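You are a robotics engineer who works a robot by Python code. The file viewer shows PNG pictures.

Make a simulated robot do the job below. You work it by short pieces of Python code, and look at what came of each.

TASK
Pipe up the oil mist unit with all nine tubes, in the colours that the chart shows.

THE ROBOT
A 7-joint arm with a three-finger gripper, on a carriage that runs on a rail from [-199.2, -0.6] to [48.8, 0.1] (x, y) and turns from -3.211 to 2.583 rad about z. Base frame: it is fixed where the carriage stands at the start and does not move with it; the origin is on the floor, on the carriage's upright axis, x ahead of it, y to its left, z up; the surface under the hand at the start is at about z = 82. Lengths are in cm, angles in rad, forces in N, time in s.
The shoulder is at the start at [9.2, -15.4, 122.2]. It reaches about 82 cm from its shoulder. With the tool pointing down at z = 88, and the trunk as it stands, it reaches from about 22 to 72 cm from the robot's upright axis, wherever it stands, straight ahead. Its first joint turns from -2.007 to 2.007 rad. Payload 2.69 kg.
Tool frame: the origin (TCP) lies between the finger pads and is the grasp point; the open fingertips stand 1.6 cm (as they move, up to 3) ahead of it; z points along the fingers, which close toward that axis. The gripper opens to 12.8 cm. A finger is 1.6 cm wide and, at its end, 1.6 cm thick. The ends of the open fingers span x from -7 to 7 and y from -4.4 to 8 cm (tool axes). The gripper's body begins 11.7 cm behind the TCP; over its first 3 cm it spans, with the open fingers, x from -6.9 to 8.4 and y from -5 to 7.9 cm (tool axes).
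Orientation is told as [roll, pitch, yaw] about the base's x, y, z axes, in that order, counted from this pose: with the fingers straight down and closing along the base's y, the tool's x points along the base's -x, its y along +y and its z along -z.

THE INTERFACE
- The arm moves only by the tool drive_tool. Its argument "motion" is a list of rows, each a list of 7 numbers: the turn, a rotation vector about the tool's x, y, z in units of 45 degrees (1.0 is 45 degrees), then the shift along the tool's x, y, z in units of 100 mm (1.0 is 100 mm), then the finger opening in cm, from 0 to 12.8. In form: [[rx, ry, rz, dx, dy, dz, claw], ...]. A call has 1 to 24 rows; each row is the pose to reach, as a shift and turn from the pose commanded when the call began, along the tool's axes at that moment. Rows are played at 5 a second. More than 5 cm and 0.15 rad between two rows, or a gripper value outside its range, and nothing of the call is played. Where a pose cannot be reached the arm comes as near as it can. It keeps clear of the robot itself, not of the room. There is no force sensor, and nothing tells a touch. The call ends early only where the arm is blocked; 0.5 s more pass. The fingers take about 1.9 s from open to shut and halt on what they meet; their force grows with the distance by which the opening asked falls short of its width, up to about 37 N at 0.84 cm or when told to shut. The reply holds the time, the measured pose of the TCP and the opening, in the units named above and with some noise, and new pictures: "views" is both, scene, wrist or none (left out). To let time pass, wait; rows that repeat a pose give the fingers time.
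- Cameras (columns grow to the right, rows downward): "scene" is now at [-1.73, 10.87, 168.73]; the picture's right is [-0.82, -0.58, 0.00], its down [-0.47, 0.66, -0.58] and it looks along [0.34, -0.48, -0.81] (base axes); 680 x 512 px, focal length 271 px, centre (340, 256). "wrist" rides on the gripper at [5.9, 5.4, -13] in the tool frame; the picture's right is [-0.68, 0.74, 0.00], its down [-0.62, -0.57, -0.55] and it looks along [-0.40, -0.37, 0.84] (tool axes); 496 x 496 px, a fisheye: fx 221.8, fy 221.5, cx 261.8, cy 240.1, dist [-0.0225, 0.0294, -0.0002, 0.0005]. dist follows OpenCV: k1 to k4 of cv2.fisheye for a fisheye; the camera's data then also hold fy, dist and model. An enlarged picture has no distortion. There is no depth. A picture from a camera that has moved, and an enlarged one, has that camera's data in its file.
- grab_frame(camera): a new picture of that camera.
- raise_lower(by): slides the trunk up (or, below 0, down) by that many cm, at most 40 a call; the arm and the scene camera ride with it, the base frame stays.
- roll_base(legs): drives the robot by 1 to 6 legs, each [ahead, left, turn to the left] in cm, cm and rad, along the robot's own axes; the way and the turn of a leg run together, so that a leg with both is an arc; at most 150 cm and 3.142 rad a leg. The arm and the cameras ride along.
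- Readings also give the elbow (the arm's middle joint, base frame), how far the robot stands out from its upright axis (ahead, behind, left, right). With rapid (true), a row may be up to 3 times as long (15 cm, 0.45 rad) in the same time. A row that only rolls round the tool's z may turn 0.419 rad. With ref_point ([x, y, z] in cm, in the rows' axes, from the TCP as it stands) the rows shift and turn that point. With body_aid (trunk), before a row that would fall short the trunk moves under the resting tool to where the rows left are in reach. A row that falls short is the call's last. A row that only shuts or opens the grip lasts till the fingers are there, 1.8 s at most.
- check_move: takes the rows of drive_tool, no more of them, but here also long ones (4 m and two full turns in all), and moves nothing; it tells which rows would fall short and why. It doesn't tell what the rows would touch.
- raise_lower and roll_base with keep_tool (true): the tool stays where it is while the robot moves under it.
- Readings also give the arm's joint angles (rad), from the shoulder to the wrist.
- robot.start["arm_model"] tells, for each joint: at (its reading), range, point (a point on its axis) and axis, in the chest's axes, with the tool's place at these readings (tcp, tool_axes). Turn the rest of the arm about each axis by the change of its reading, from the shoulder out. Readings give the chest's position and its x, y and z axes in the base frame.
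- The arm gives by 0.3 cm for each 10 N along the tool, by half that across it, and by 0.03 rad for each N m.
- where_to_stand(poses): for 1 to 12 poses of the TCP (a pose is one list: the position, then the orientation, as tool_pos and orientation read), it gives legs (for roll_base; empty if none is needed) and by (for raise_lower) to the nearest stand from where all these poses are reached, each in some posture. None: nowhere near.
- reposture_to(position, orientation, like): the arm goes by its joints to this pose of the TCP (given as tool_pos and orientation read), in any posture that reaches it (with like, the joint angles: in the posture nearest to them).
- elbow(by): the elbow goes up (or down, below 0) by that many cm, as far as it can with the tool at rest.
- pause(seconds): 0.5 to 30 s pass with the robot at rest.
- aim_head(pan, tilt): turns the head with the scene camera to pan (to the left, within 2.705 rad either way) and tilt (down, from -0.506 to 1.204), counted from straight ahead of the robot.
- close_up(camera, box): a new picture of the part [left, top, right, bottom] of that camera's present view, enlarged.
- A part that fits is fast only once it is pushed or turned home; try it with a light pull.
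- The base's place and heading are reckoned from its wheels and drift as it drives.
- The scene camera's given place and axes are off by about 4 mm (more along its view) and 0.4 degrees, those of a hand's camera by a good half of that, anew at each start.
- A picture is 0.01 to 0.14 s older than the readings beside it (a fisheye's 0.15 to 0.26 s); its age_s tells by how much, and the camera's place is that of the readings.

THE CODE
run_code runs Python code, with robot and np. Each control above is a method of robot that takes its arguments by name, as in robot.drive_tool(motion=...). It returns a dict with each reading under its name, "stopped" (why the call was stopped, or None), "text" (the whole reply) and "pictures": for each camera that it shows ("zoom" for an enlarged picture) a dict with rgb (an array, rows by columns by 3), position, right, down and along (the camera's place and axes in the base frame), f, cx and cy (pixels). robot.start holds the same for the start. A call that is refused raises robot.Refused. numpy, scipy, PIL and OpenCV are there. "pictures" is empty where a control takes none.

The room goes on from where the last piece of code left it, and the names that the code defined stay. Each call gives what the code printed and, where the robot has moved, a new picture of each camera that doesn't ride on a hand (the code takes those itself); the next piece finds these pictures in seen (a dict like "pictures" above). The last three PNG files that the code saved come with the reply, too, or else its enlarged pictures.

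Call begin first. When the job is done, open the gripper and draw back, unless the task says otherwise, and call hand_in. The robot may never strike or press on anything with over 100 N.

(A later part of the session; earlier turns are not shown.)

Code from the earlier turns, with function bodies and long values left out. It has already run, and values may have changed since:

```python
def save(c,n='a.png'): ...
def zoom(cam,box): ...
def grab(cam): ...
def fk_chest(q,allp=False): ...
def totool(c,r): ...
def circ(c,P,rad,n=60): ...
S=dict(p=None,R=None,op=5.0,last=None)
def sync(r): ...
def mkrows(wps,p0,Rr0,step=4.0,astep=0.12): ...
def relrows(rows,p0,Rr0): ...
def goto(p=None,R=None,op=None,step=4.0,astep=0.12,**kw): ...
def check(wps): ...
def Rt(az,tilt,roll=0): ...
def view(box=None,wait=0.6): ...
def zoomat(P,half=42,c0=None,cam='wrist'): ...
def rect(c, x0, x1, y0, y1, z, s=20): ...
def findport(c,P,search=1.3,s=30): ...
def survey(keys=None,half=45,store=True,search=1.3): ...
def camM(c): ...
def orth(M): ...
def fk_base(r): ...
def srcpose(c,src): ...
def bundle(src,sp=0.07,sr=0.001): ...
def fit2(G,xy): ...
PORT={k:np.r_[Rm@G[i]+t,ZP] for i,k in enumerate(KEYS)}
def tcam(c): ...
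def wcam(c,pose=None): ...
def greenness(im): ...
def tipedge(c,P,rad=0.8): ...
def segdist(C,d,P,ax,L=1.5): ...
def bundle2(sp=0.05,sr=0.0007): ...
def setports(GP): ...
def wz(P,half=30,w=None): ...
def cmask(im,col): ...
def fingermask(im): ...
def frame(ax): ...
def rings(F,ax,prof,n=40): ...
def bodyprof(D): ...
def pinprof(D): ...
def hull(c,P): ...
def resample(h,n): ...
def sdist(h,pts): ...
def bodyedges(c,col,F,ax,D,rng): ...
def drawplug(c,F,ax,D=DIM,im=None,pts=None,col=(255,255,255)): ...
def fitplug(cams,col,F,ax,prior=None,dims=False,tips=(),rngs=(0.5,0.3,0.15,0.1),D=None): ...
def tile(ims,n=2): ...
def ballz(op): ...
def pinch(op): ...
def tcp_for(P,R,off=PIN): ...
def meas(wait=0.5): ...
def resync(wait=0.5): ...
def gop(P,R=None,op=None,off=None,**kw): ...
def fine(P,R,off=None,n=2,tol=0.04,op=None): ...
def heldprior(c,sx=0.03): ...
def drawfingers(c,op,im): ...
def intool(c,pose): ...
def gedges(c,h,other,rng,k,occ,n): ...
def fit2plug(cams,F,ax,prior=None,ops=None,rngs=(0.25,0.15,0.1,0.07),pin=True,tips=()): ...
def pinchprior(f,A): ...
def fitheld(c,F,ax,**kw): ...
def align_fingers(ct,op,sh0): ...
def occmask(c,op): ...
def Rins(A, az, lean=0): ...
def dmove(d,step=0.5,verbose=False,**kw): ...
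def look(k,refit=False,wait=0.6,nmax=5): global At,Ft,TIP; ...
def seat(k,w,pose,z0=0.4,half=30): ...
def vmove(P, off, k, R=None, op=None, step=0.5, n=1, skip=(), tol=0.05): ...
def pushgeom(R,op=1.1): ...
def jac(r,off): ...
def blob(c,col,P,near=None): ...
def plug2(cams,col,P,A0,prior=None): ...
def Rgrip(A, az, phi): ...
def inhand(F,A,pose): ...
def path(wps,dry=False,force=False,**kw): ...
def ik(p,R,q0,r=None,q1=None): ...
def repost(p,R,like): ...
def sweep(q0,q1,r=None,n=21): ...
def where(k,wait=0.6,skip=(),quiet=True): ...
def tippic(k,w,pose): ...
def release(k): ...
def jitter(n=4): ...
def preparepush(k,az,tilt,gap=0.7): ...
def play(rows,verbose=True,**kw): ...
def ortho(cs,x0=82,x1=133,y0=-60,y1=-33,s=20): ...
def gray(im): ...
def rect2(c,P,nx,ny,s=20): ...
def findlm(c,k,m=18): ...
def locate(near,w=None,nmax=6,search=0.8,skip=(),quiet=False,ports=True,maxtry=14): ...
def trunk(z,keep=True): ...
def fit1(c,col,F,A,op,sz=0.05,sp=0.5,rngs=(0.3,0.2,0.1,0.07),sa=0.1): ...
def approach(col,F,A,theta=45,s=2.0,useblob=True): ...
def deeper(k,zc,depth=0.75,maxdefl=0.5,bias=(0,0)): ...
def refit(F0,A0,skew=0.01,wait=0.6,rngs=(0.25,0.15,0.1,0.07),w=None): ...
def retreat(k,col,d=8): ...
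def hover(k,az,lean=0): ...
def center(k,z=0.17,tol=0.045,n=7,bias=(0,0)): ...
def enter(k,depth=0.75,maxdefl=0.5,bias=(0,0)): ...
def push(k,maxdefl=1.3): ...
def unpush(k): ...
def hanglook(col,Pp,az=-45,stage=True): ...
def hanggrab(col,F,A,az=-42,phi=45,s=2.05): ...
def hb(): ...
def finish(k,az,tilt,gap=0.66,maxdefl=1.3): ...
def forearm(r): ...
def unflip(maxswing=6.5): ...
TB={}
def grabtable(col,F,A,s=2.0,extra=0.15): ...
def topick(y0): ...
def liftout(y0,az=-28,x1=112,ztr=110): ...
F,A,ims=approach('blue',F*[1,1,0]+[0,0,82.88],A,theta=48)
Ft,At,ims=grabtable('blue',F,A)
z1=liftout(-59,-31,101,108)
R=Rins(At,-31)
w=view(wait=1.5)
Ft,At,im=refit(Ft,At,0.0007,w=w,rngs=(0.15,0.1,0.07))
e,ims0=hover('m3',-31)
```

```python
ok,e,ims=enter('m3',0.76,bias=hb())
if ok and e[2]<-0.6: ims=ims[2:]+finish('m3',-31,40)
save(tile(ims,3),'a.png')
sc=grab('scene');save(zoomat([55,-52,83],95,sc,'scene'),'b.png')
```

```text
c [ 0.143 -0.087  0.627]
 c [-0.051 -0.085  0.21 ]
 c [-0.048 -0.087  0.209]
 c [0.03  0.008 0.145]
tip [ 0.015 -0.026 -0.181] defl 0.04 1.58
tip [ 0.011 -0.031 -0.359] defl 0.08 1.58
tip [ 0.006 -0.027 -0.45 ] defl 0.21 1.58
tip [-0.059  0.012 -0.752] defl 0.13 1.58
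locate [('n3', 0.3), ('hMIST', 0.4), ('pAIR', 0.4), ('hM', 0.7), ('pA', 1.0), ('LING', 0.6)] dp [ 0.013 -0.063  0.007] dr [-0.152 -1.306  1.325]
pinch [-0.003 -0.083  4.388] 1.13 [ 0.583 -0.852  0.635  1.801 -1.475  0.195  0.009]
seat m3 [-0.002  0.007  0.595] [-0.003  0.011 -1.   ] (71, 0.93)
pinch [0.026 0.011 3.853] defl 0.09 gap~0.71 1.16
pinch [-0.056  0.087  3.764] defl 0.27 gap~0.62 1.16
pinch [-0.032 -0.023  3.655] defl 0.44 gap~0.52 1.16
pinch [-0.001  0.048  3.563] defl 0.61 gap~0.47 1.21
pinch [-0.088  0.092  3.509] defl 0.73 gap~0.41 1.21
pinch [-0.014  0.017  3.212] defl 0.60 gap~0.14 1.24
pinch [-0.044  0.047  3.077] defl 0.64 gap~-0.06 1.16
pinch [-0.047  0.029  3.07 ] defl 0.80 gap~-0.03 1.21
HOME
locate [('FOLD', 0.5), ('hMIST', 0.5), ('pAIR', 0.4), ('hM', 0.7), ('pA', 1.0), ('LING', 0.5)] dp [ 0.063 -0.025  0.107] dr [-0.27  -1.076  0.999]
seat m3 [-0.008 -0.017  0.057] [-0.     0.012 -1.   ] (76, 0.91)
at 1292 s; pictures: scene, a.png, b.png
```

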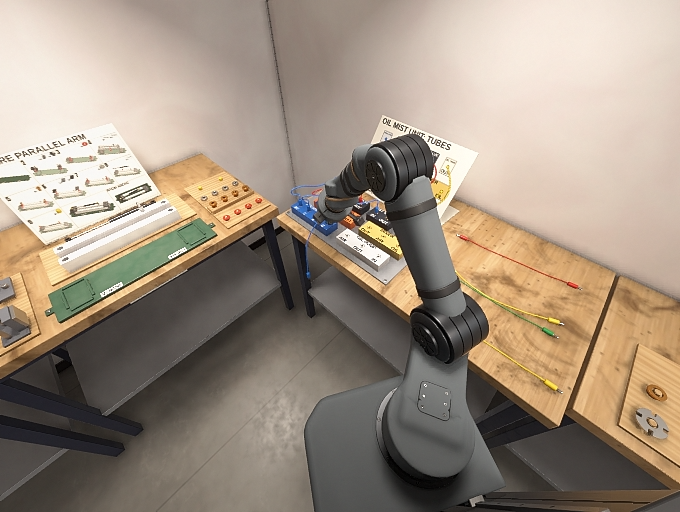

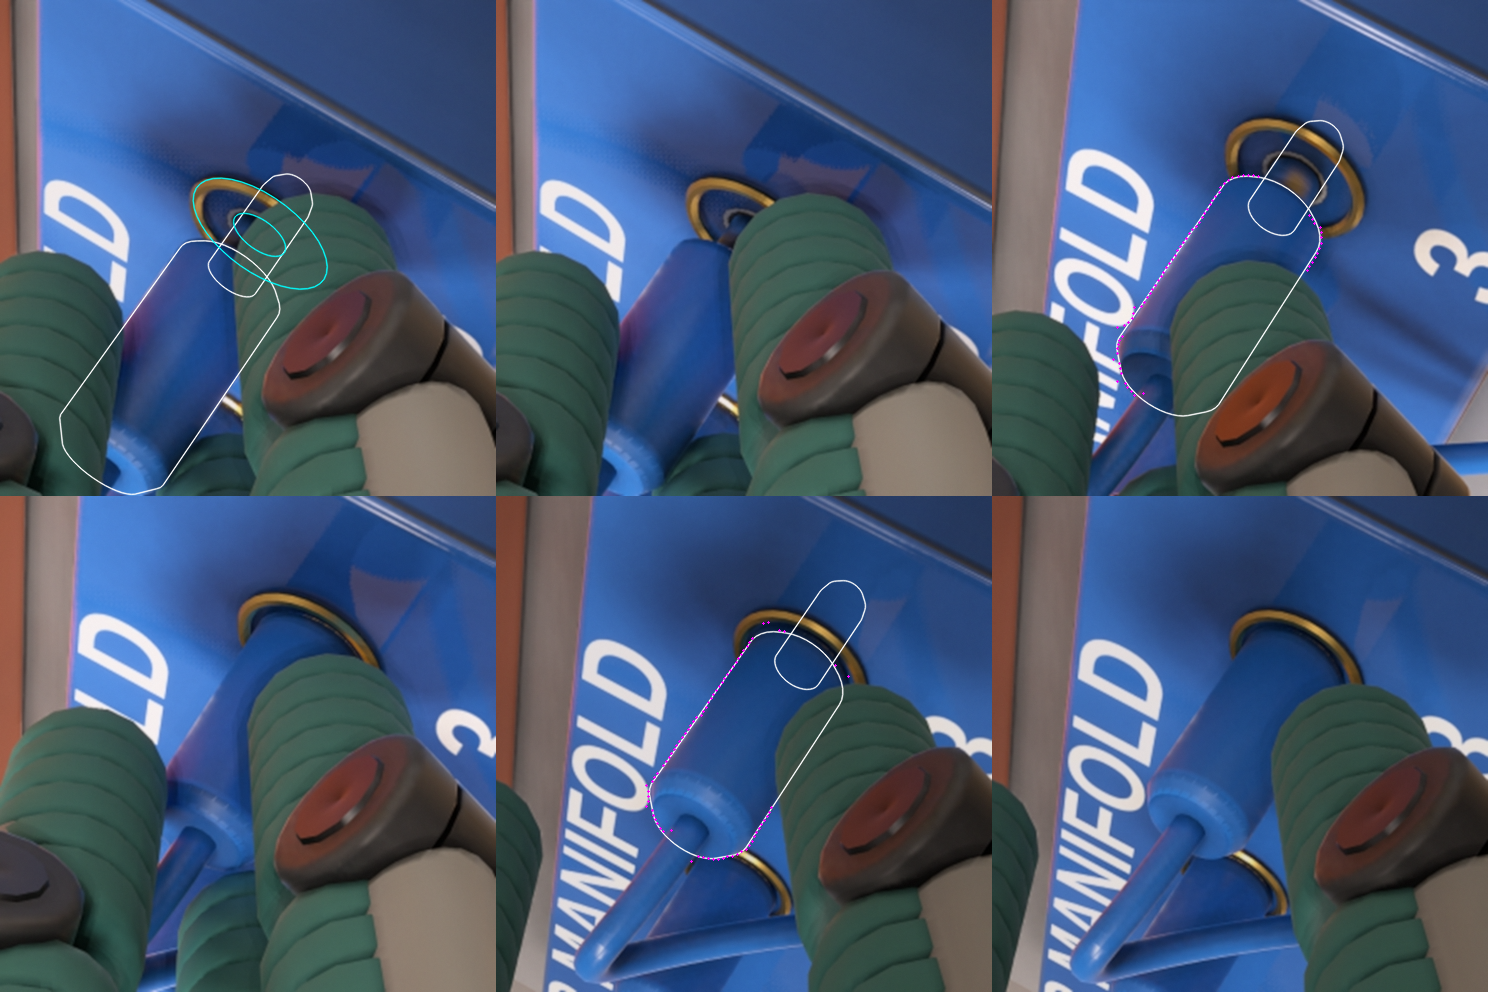

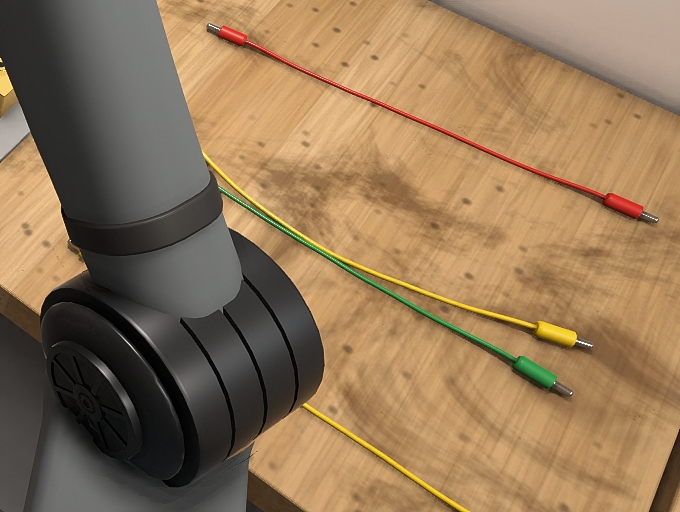

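```python
retreat('m3','blue')
topick(-51.3)
w=view(wait=0.8);c=wz([74,-53,82.9],50,w);save(rect(c,66,80,-60,-46,82.9,30),'b.png')
F,A,ims=approach('green',TB['g'],[1,-0.05,0],theta=48);save(tile(ims),'a.png');print(S['last']['joint angles'])
```

```text
fit [ 75.975 -51.256  82.884] [ 1.    -0.     0.002] d [-0.037  0.08   0.004] (155, 0.98)
fine err [ 0.037  0.044 -0.029] 0.0029
fit [ 75.953 -51.355  82.885] [ 1.    -0.005  0.004] d [-0.022 -0.099  0.001] (127, 0.98)
  s 1.91  lateral -0.00  outward 0.58  phi 42.3  skew -0.002
[1.285, -0.349, 1.361, 1.745, 1.37, 0.974, -1.784]
at 1313 s; pictures: scene, b.png, a.png
```

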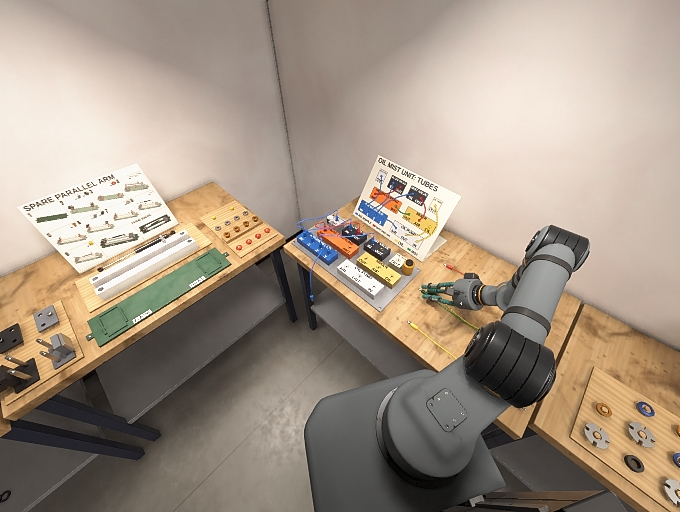

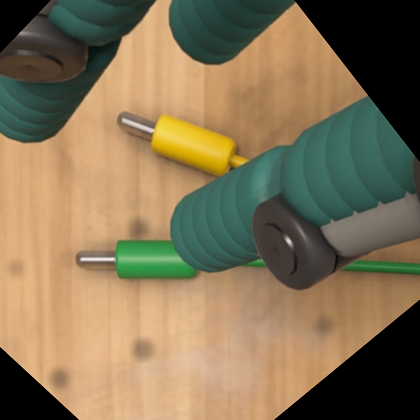

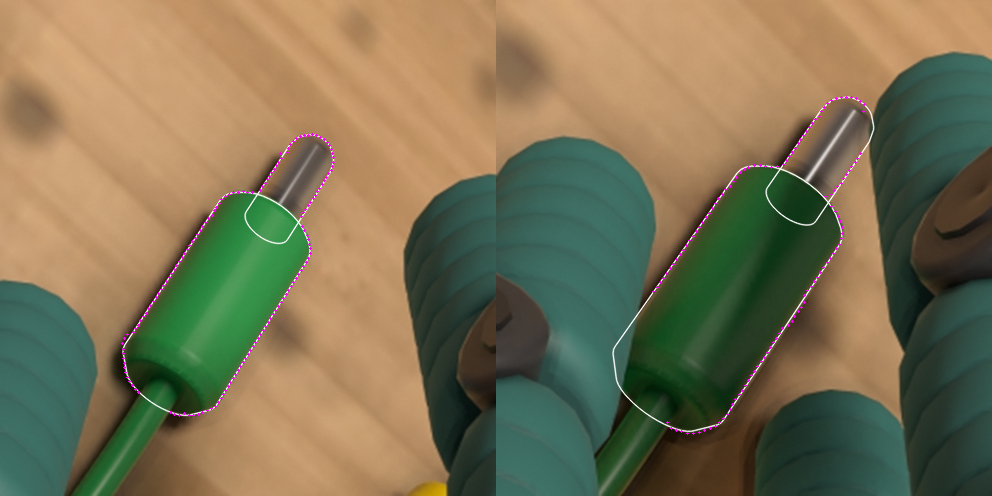

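```python
Ft,At,ims=grabtable('green',F,A)
z1=liftout(-47,-37,100,108)
R=Rins(At,-37)
path([([104,-30,96],R),([106,-38,96],R),(PORT['hMIST']+[-0.6,0.4,7.5],R)],step=1.2)
w=view(wait=1.5);save(w,'c.png')
Ft,At,im=refit(Ft,At,0.0007,w=w,rngs=(0.15,0.1,0.07))
e,ims0=hover('hMIST',-37);save(tile(ims+[im]+ims0,3),'a.png')
sc=grab('scene');save(zoomat([110,-34,80],55,sc,'scene'),'b.png')
```

```text
fk-cmd [0.022 0.175 0.18 ]
fit [ 76.017 -51.171  82.875] [ 1.    -0.004  0.004] d [ 0.063  0.184 -0.011] (92, 1.0)
  s 2.03  lateral 0.00  outward 0.22  phi 42.1  skew -0.002
  s 2.20  lateral -0.03  outward 0.23  phi 42.3  skew -0.001
  open 1.57 tip [-0.036  1.461  5.126] (79, 0.97)
at [ 98.22 -20.63  98.  ] err [-0.077  0.085 -0.157] 0.004 open 1.57 q [ 0.522 -1.395  0.131  2.403 -1.555  0.7    0.403]
at [107.28 -44.7   95.05] err [0.058 0.006 0.014] 0.004 open 1.57 q [ 0.588 -0.674  0.541  1.869 -1.576  0.141  0.065]
  s 2.17  lateral -0.03  outward 0.27  phi 44.9  skew -0.001
  open 1.57 tip [-0.036  1.55   5.023] (71, 0.97)
locate [('hMIST', 0.7), ('hM', 0.5), ('LING', 0.7), ('xOUT', 0.1), ('bO', 0.4), ('pAIR', 0.1)] dp [-0.074 -0.015  0.205] dr [-0.306 -0.834  0.008]
locate [('hMIST', 0.8), ('hM', 0.6), ('xOUT', 0.5), ('bO', 0.4), ('pAIR', 0.5), ('vI', 0.8)] dp [-0.148 -0.028  0.097] dr [ 1.398  0.122 -1.177]
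tip rel port [-0.028 -0.079  0.632] axis [ 0.006 -0.003 -1.   ] q [ 1.    -1.189  0.756  1.658 -1.84   0.239  0.356]
at 1366 s; pictures: scene, c.png, a.png, b.png
```

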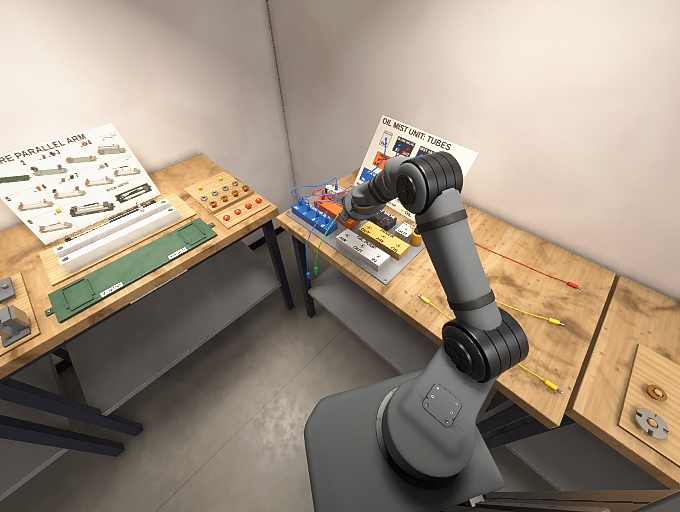

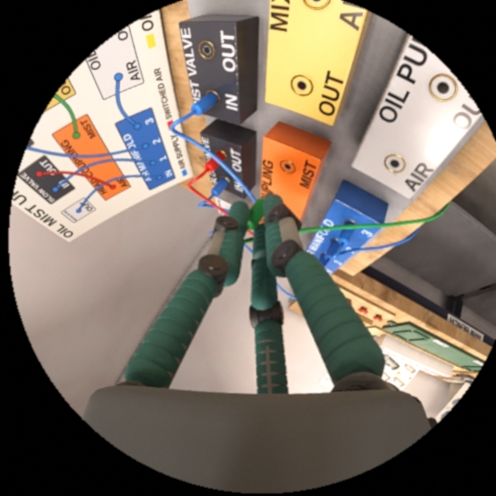

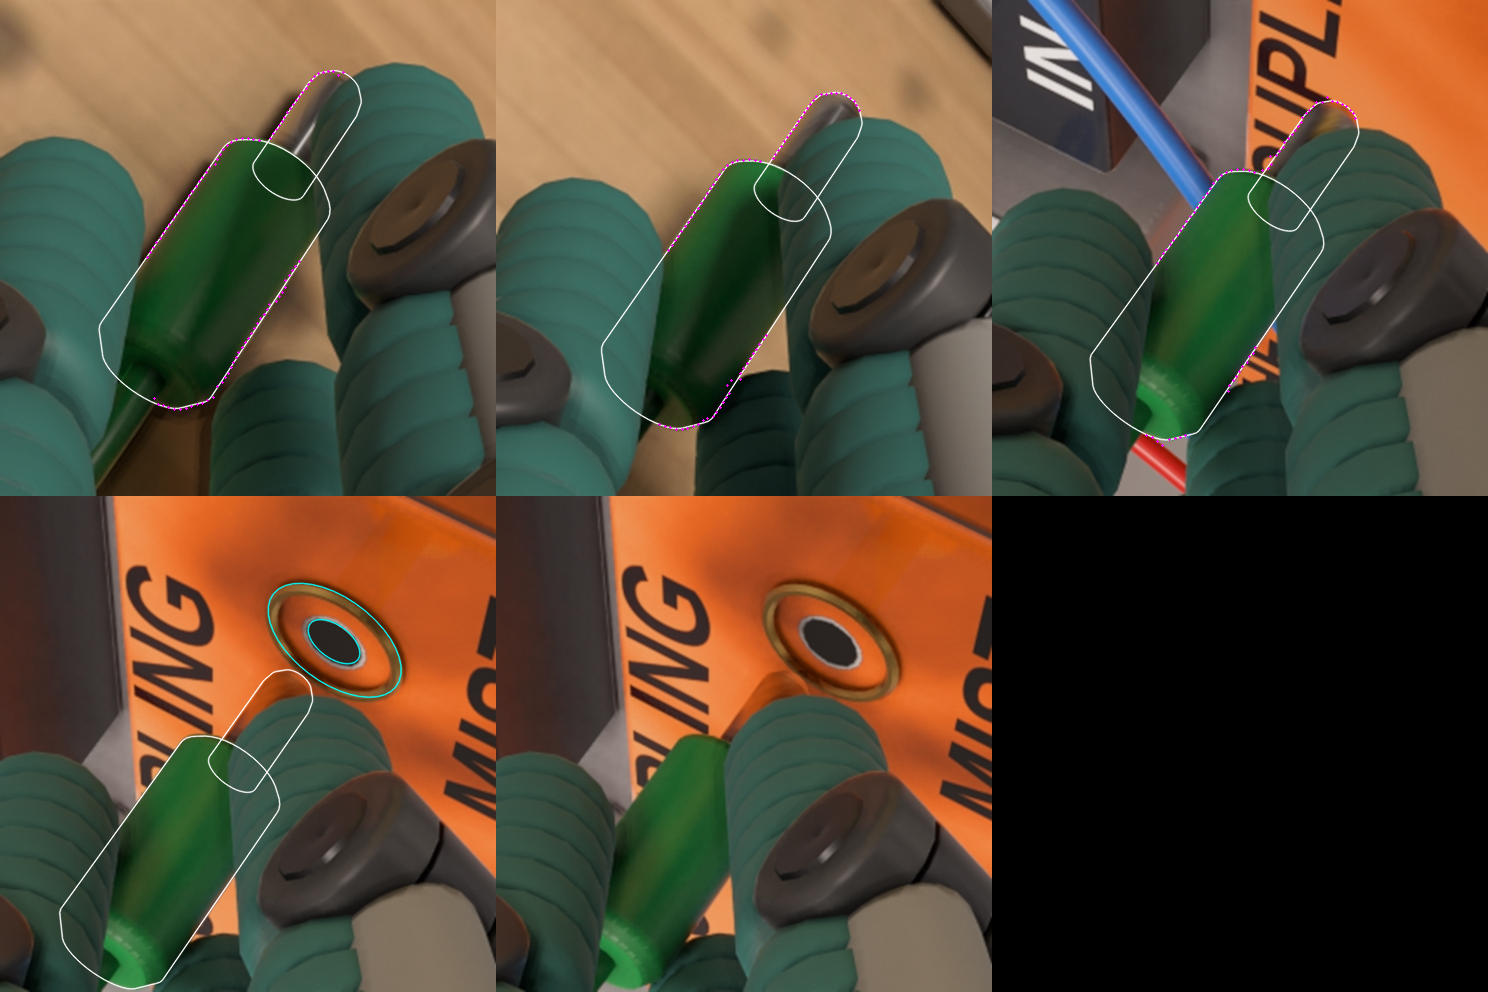

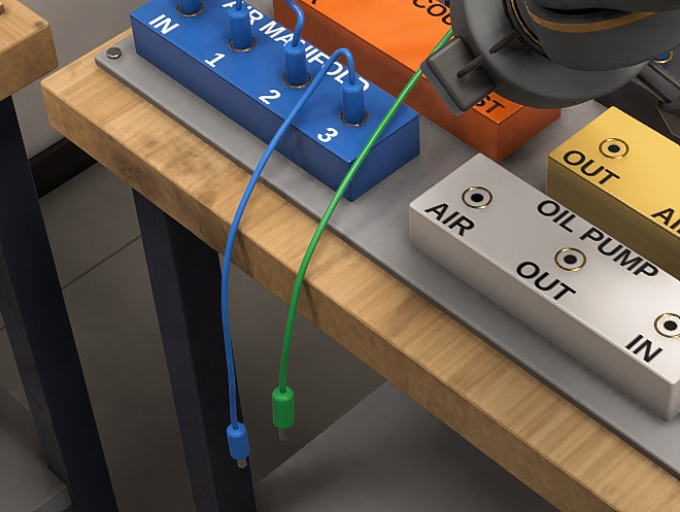

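```python
ok,e,ims=enter('hMIST',0.76,bias=hb())
if ok and e[2]<-0.6: ims=ims[2:]+finish('hMIST',-37,40)
save(tile(ims,3),'a.png')
```

```text
c [ 0.01  -0.11   0.642]
 c [ 0.043 -0.056  0.218]
 c [ 0.038 -0.052  0.222]
 c [-0.023  0.015  0.107]
tip [-0.041  0.01  -0.165] defl 0.06 1.57
tip [-0.047  0.003 -0.324] defl 0.12 1.57
tip [-0.081  0.032 -0.471] defl 0.19 1.57
tip [-0.083  0.031 -0.724] defl 0.16 1.57
locate [('hM', 0.5), ('xOUT', 0.5), ('bO', 0.3), ('pAIR', 0.3), ('vI', 0.1), ('xO', 0.6)] dp [-0.108 -0.001  0.135] dr [ 0.613 -0.859 -0.112]
pinch [-0.027  0.023  4.375] 1.14 [ 0.567 -0.641  0.628  1.819 -1.578  0.131  0.068]
seat hMIST [-0.01  -0.019  0.677] [-0.006  0.017 -1.   ] (71, 0.96)
pinch [-0.019  0.059  3.836] defl 0.08 gap~0.71 1.17
pinch [-0.03   0.087  3.764] defl 0.27 gap~0.63 1.17
pinch [-0.104  0.094  3.689] defl 0.47 gap~0.56 1.17
pinch [-0.022  0.058  3.6  ] defl 0.65 gap~0.50 1.2
pinch [-0.045  0.028  3.537] defl 0.76 gap~0.43 1.2
pinch [-0.094  0.078  3.472] defl 0.86 gap~0.37 1.2
pinch [-0.057  0.047  3.173] defl 0.73 gap~0.10 1.24
pinch [-0.067  0.046  3.069] defl 0.80 gap~0.00 1.24
pinch [-0.054  0.034  3.065] defl 0.96 gap~-0.03 1.21
HOME
locate [('LING', 0.8), ('xOUT', 0.3), ('bO', 0.1), ('pAIR', 0.3), ('vI', 0.8), ('xO', 0.2)] dp [ 0.027 -0.086  0.079] dr [ 0.002 -0.873 -0.85 ]
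seat hMIST [-0.005 -0.002  0.035] [-0.012 -0.001 -1.   ] (78, 0.92)
at 1424 s; pictures: scene, a.png
```

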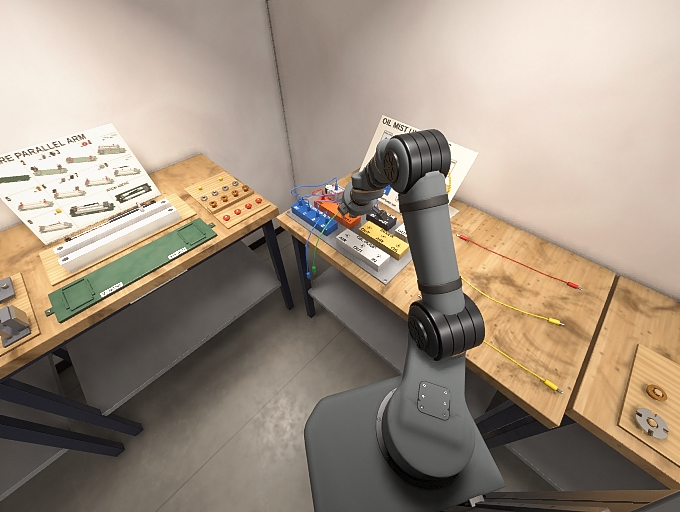

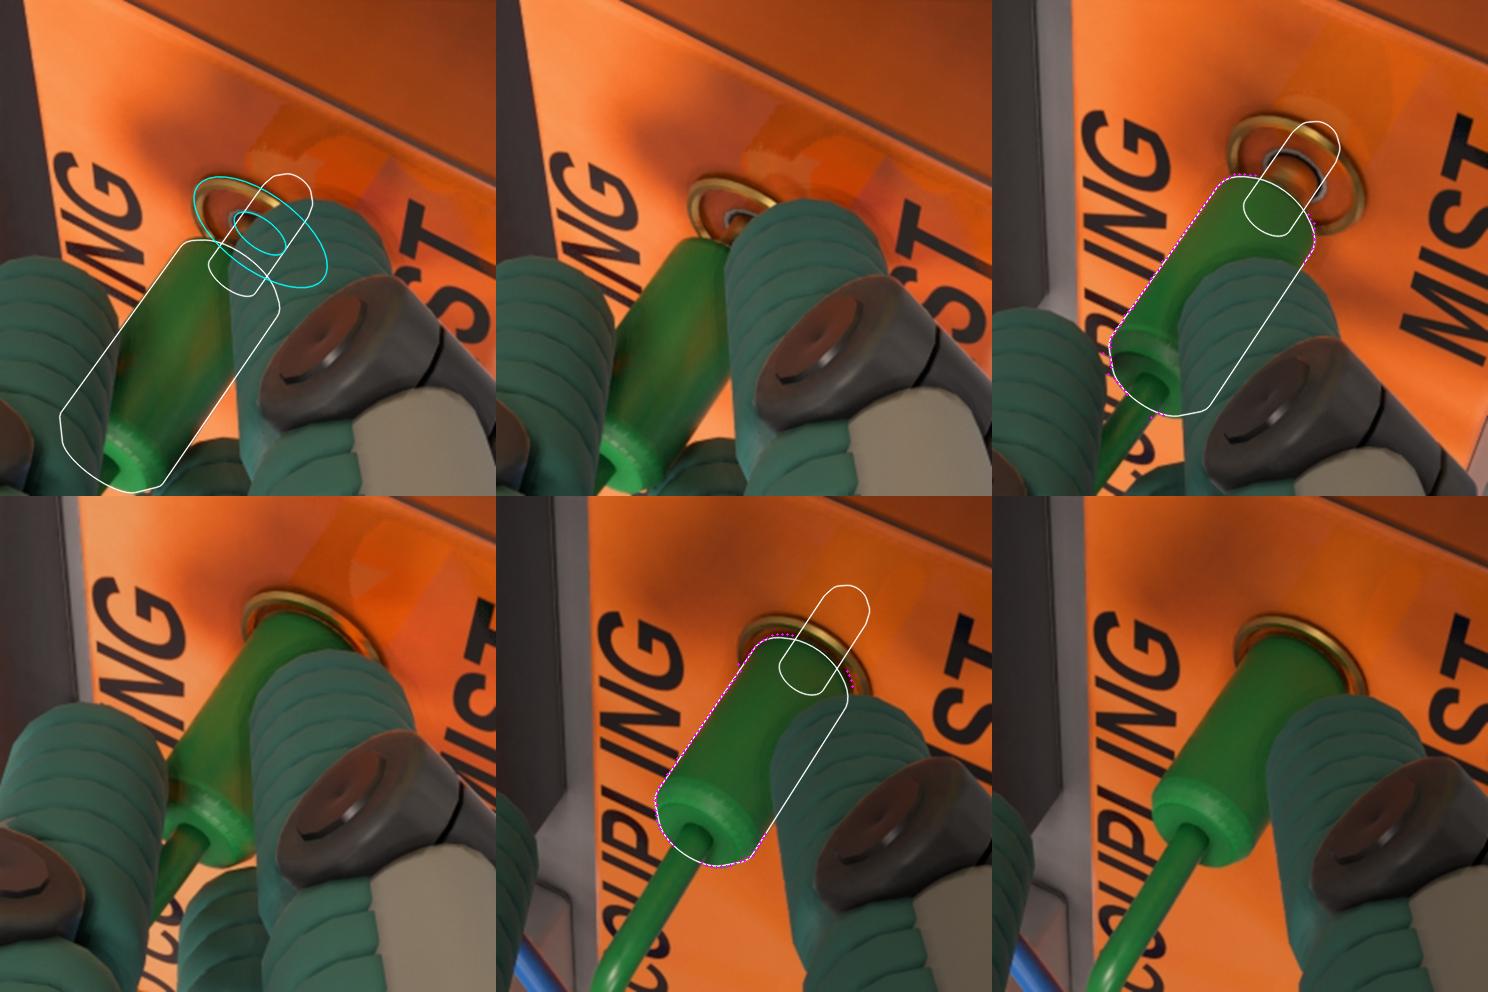

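```python
retreat('hMIST','green',9)
F,A,ims=hanglook('green',[109.3,-26.3,71.5],az=-55);save(tile(ims),'a.png')
```

```text
at [104.17 -18.94  78.6 ] err [ 0.059 -0.05   0.296] 0.006 open 4.5 q [ 0.367 -1.358  0.956  2.047 -1.88   0.979  1.134]
plug F [110.217 -26.84   70.019] A [-0.066  0.103 -0.993] (321, 0.88) [0.03 0.03]
at 1437 s; pictures: scene, c.png, a.png
```

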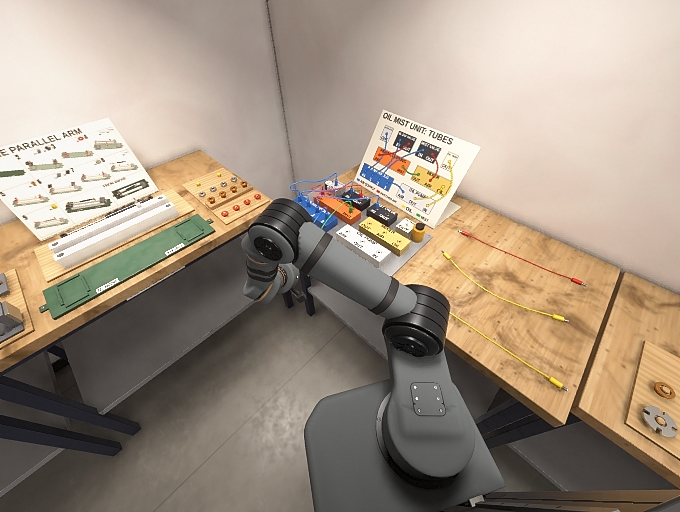

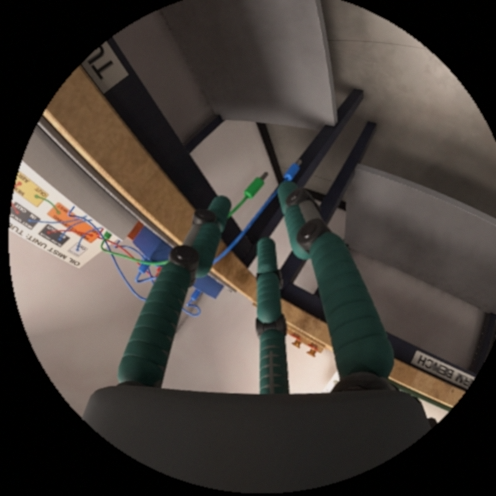

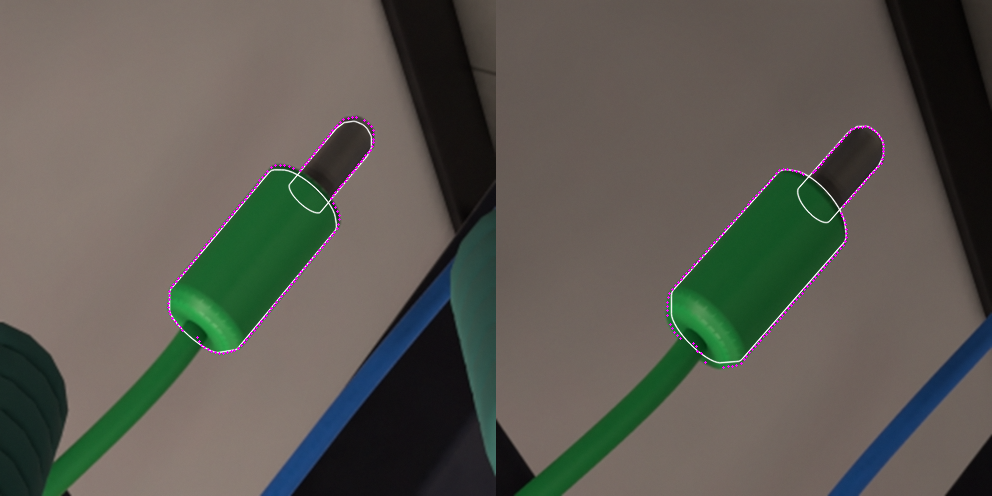

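```python
Ft,At,ims=hanggrab('green',F,A,-55,40);save(tile(ims),'a.png')
R1=Rins(At,-48);R=Rins(At,-42)
wps=[([107.5,-22.5,77],R1),([107,-23,94],R1),([108,-33,107],R),([107,-47,108],R),([103,-47.5,100],R),(PORT['xOUT']+[-0.3,0.2,8],R)]
print(path(wps,dry=True),S['last']['joint angles'],S['last']['chest position'])
```

```text
fit [109.989 -26.49   70.33 ] d [-0.228  0.35   0.311] (156, 0.99)
  s 2.96  lateral -0.03  outward 1.73  phi 39.9  skew 0.000
fit [109.82  -26.485  70.303] d [-0.169  0.005 -0.027] (148, 0.97)
  s 1.99  lateral 0.17  outward 0.35  phi 39.6  skew 0.008
fit [109.788 -26.498  70.357] d [-0.032 -0.013  0.054] (88, 1.0)
  s 2.01  lateral -0.05  outward -0.21  phi 39.8  skew 0.006
  s 2.10  lateral -0.03  outward -0.14  phi 41.0  skew 0.003
  open 1.53 tip [-0.023  1.613  4.864] (63, 0.9)
every row is in reach [0.346, -0.958, 0.997, 1.819, -1.716, 0.557, 0.801] [48.37, 0.06, 105.64]
at 1452 s; pictures: scene, a.png
```

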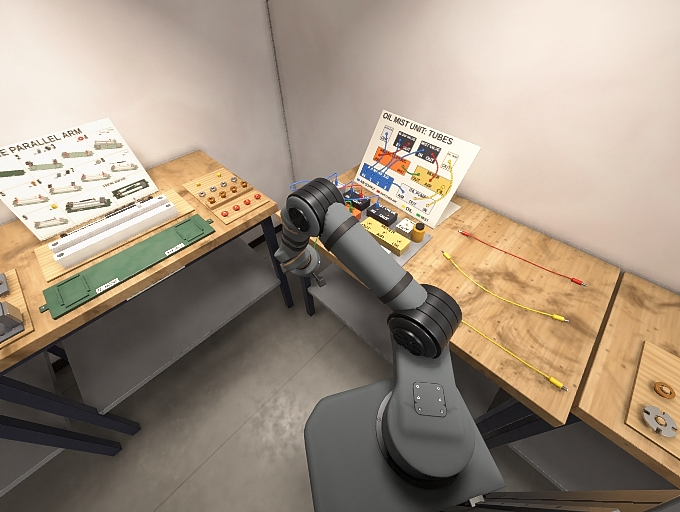

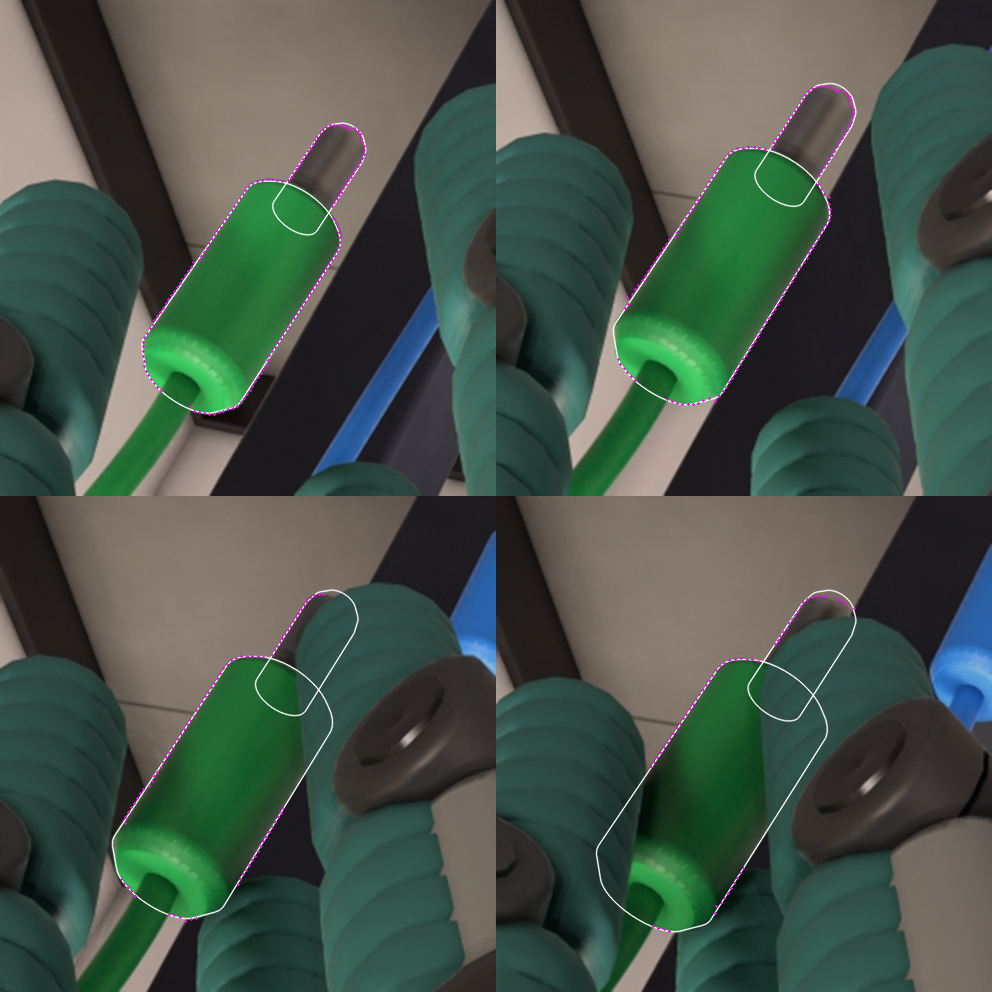

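```python
r=path(wps,step=1.5)
w=view(wait=1.0);save(w,'c.png')
F1,A1,im=refit(Ft,At,0.05,w=w,rngs=(0.15,0.1,0.07))
Ft,At,im=refit(Ft,At,0.0007,w=w,rngs=(0.15,0.1,0.07))
sc=grab('scene');save(zoomat([110,-42,88],50,sc,'scene'),'b.png')
e,ims0=hover('xOUT',-42);save(tile([im]+ims0,3),'a.png')
```

```text
at [ 98.74 -44.7   96.07] err [0.083 0.123 0.485] 0.007 open 1.51 q [ 0.686 -0.73   0.307  2.101 -1.415  0.173 -0.075]
  s 2.12  lateral -0.03  outward -0.08  phi 43.4  skew 0.010
  open 1.51 tip [0.003 1.693 4.811] (67, 0.93)
  s 2.13  lateral -0.03  outward -0.09  phi 42.2  skew 0.003
  open 1.51 tip [-0.021  1.65   4.866] (70, 0.94)
locate [('xOUT', 0.1), ('xO', 0.6), ('xAIR', 0.2), ('vOUT', 0.2), ('pAIR', 0.2), ('pOUT', 0.2)] dp [-0.02  -0.087  0.308] dr [ 0.634 -0.659 -0.838]
locate [('xOUT', 0.4), ('xO', 1.1), ('xAIR', 0.1), ('vOUT', 0.3), ('pAIR', 0.1), ('pOUT', 0.4)] dp [ 0.034 -0.026  0.306] dr [ 0.078 -1.238  0.822]
tip rel port [-0.015 -0.036  0.643] axis [-0.003  0.003 -1.   ] q [ 1.068 -1.21   0.545  1.927 -1.794  0.25   0.349]
at 1478 s; pictures: scene, c.png, b.png, a.png
```

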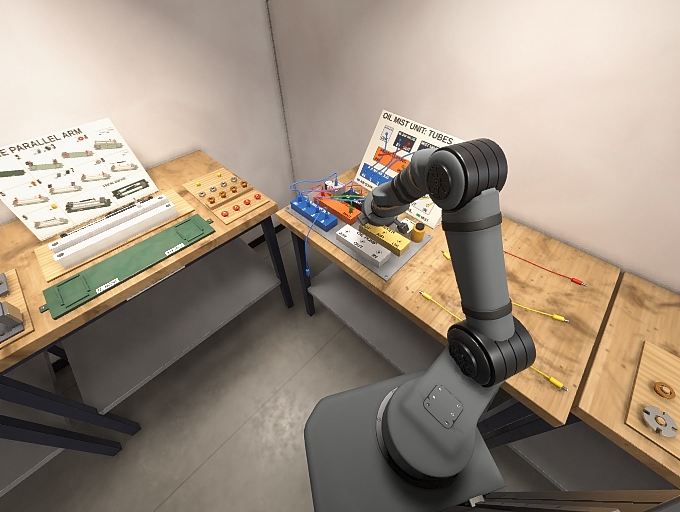

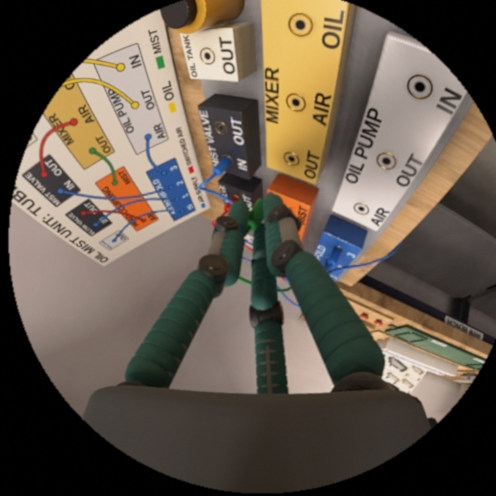

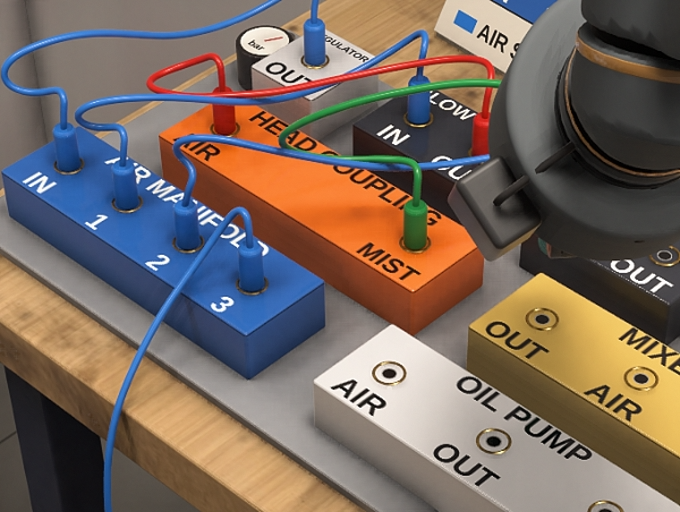

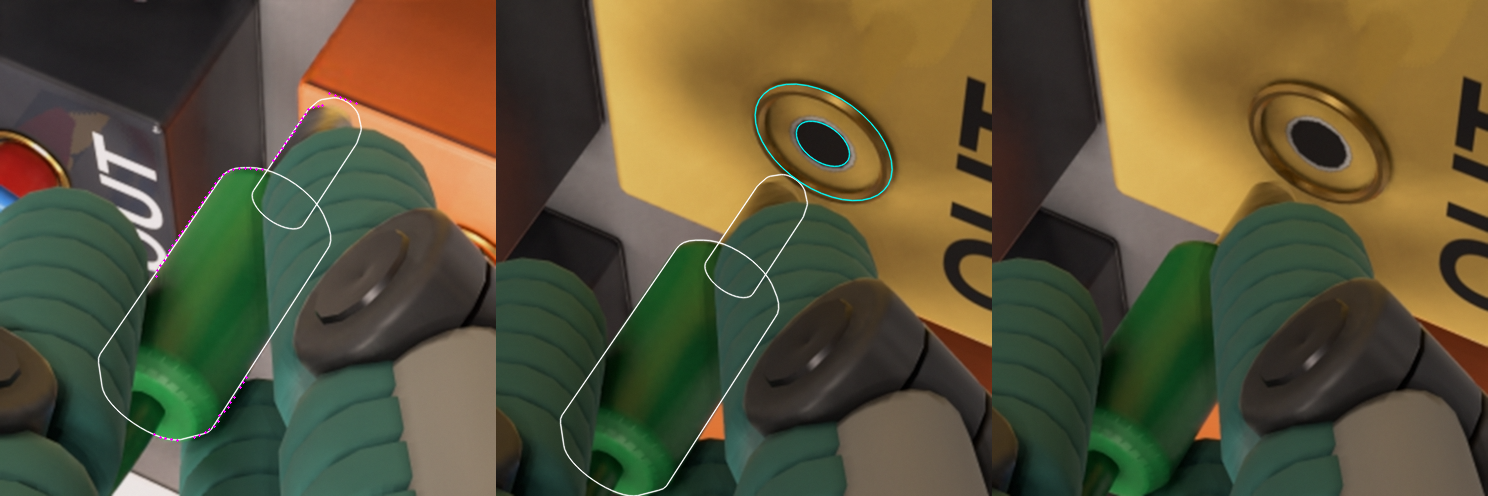

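```python
Ft,At,im=refit(Ft-At*0.03,At,0.0007,rngs=(0.1,0.07))
ok,e,ims=enter('xOUT',0.76,bias=hb())
if ok and e[2]<-0.6: ims=ims[2:]+finish('xOUT',-42,38)
save(tile([im]+ims,3),'a.png')
```

```text
s 2.11  lateral -0.03  outward -0.12  phi 41.1  skew 0.003
  open 1.51 tip [-0.022  1.614  4.869] (71, 0.97)
 c [ 0.046 -0.09   0.666]
 c [0.033 0.044 0.181]
 c [ 0.024 -0.089  0.164]
 c [-0.043 -0.016  0.257]
 c [0.029 0.054 0.155]
 c [-0.045 -0.015  0.152]
 c [-0.046 -0.015  0.153]
tip [ 0.028  0.025 -0.025] defl 0.19 1.51
tip [ 0.028  0.023 -0.025] defl 0.27 1.51
tip [-0.095 -0.004 -0.297] defl 0.08 1.51
tip [-0.07  -0.021 -0.389] defl 0.21 1.51
tip [-0.062 -0.016 -0.581] defl 0.24 1.51
tip [-0.074  0.028 -0.742] defl 0.30 1.51
locate [('xO', 0.9), ('xAIR', 0.3), ('vOUT', 0.3), ('pAIR', 0.2), ('pOUT', 0.1), ('vO', 0.8)] dp [0.042 0.037 0.3  ] dr [-0.031 -0.384  2.038]
pinch [0.05  0.005 4.437] 1.14 [ 0.735 -0.785  0.435  2.046 -1.525  0.168  0.061]
seat xOUT [0.008 0.027 0.559] [-0.019 -0.023 -1.   ] (71, 1.0)
pinch [0.022 0.04  3.809] defl 0.05 gap~0.65 1.14
pinch [0.036 0.061 3.756] defl 0.27 gap~0.62 1.17
pinch [-0.096 -0.039  3.618] defl 0.40 gap~0.49 1.17
pinch [-0.018  0.011  3.508] defl 0.56 gap~0.39 1.18
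pinch [-0.058  0.052  3.457] defl 0.68 gap~0.40 1.25
pinch [-0.026  0.033  3.203] defl 0.59 gap~0.14 1.25
pinch [-0.059  0.043  3.043] defl 0.60 gap~-0.02 1.25
pinch [-0.042  0.017  3.029] defl 0.76 gap~-0.03 1.25
HOME
locate [('xAIR', 0.1), ('vOUT', 0.3), ('pAIR', 0.3), ('pOUT', 0.3), ('vO', 0.6), ('OILp', 0.9)] dp [-0.081 -0.208 -0.054] dr [ 0.373  0.723 -0.676]
seat xOUT [-0.006  0.001  0.041] [-0.009 -0.008 -1.   ] (84, 0.88)
at 1545 s; pictures: scene, a.png
```

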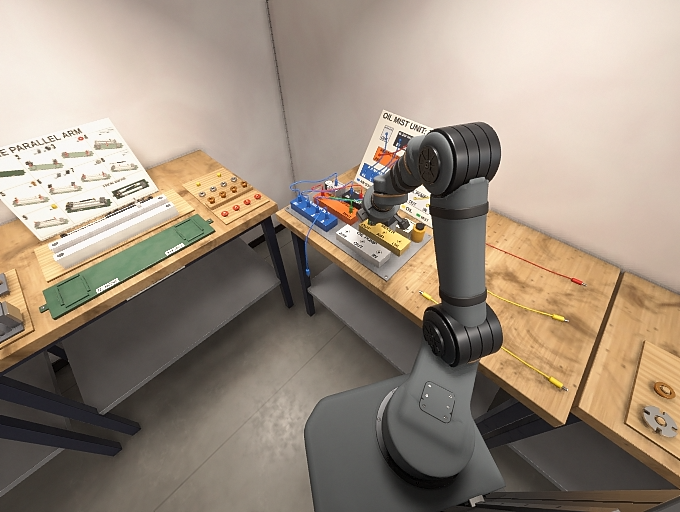

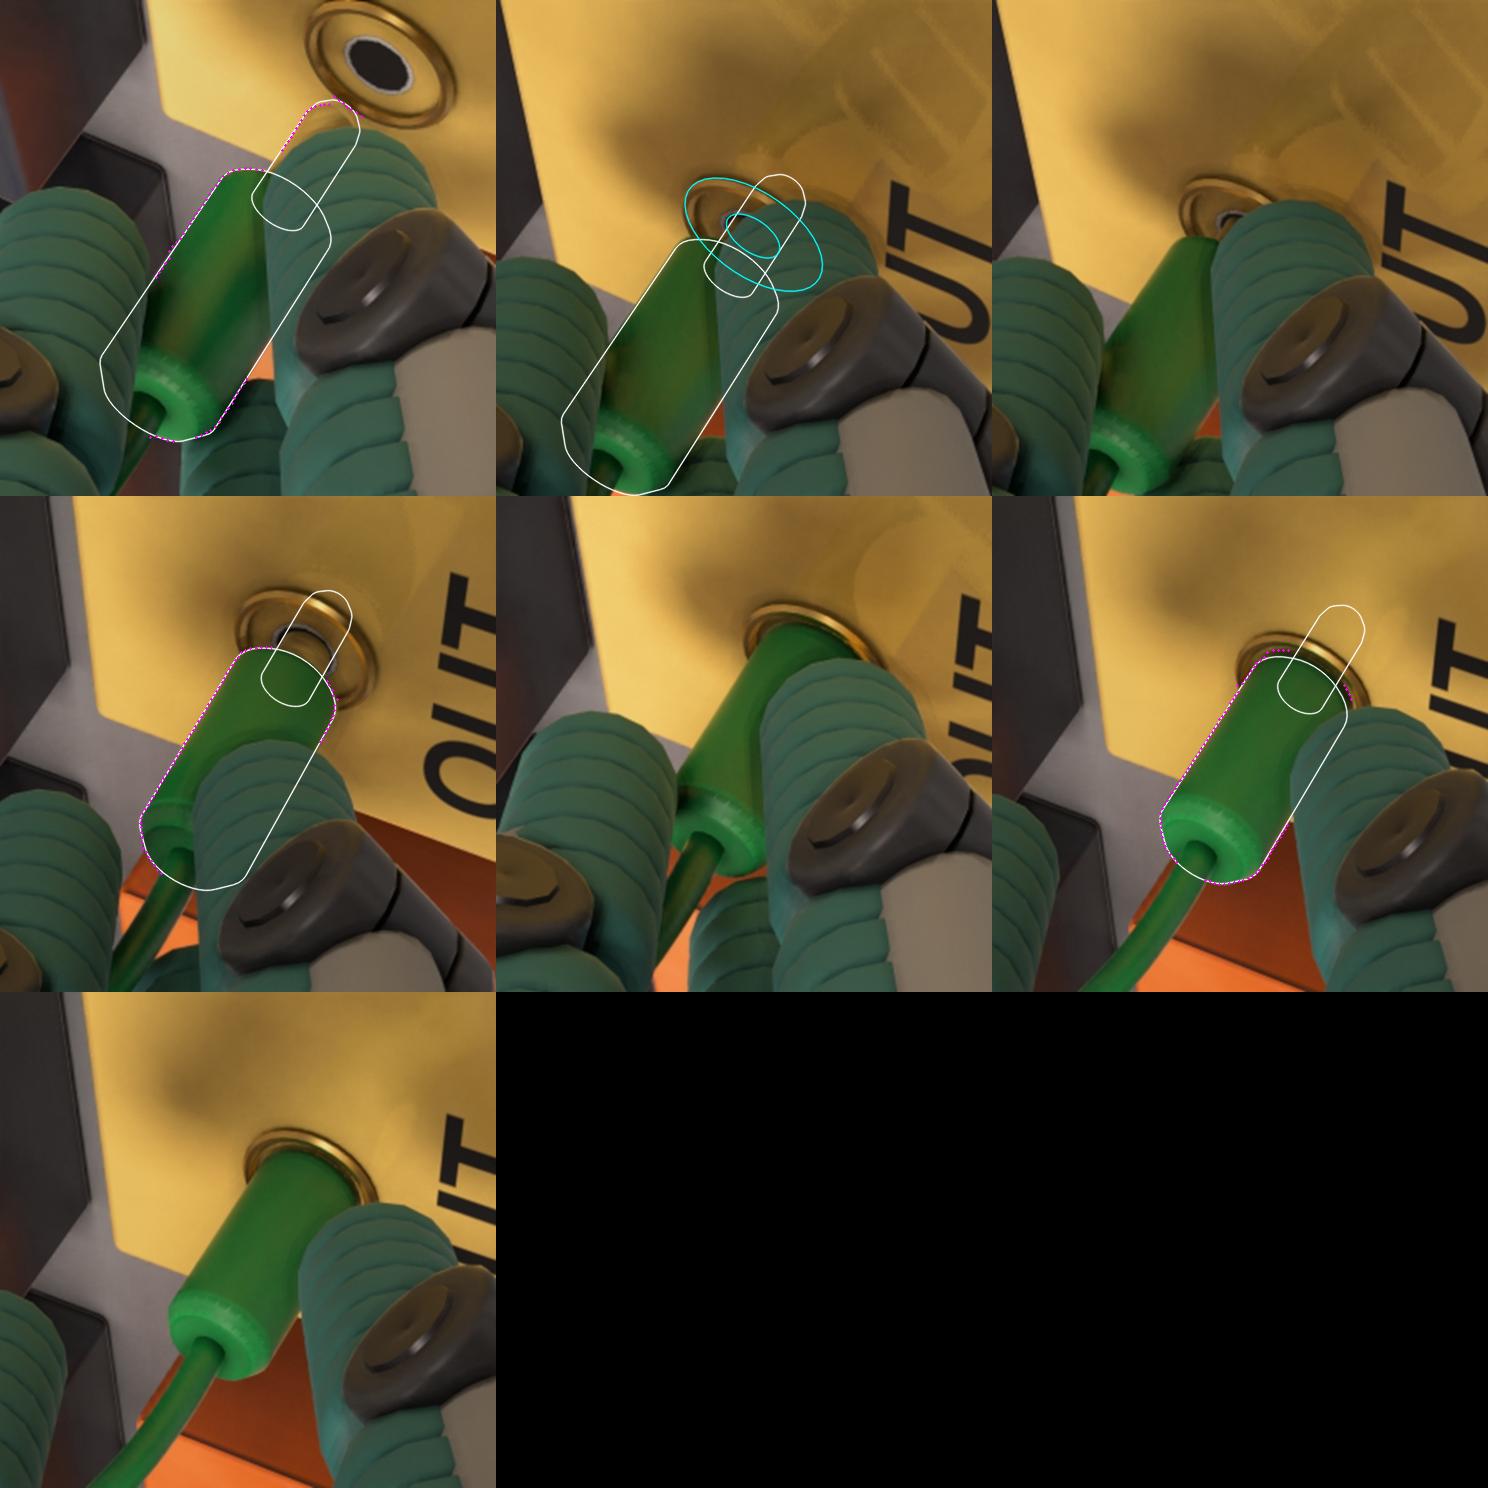

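```python
def hb():
    a=np.arctan2(S['R'][1,2],S['R'][0,2])+np.radians(15);return -0.1*np.array([np.cos(a),np.sin(a)])
retreat('xOUT','green',9)
trunk(109)
F,A,ims=hanglook('blue',[114.7,-26.5,64.2],az=-50);save(tile(ims),'a.png')
```

```text
at [108.67 -19.68  70.99] err [-0.215 -0.11  -0.014] 0.001 open 4.52 q [ 0.391 -1.299  1.328  1.71  -2.079  0.965  1.182]
plug F [113.706 -26.033  63.112] A [ 0.01  -0.035 -0.999] (308, 0.89) [0. 0.]
at 1559 s; pictures: scene, c.png, a.png
```

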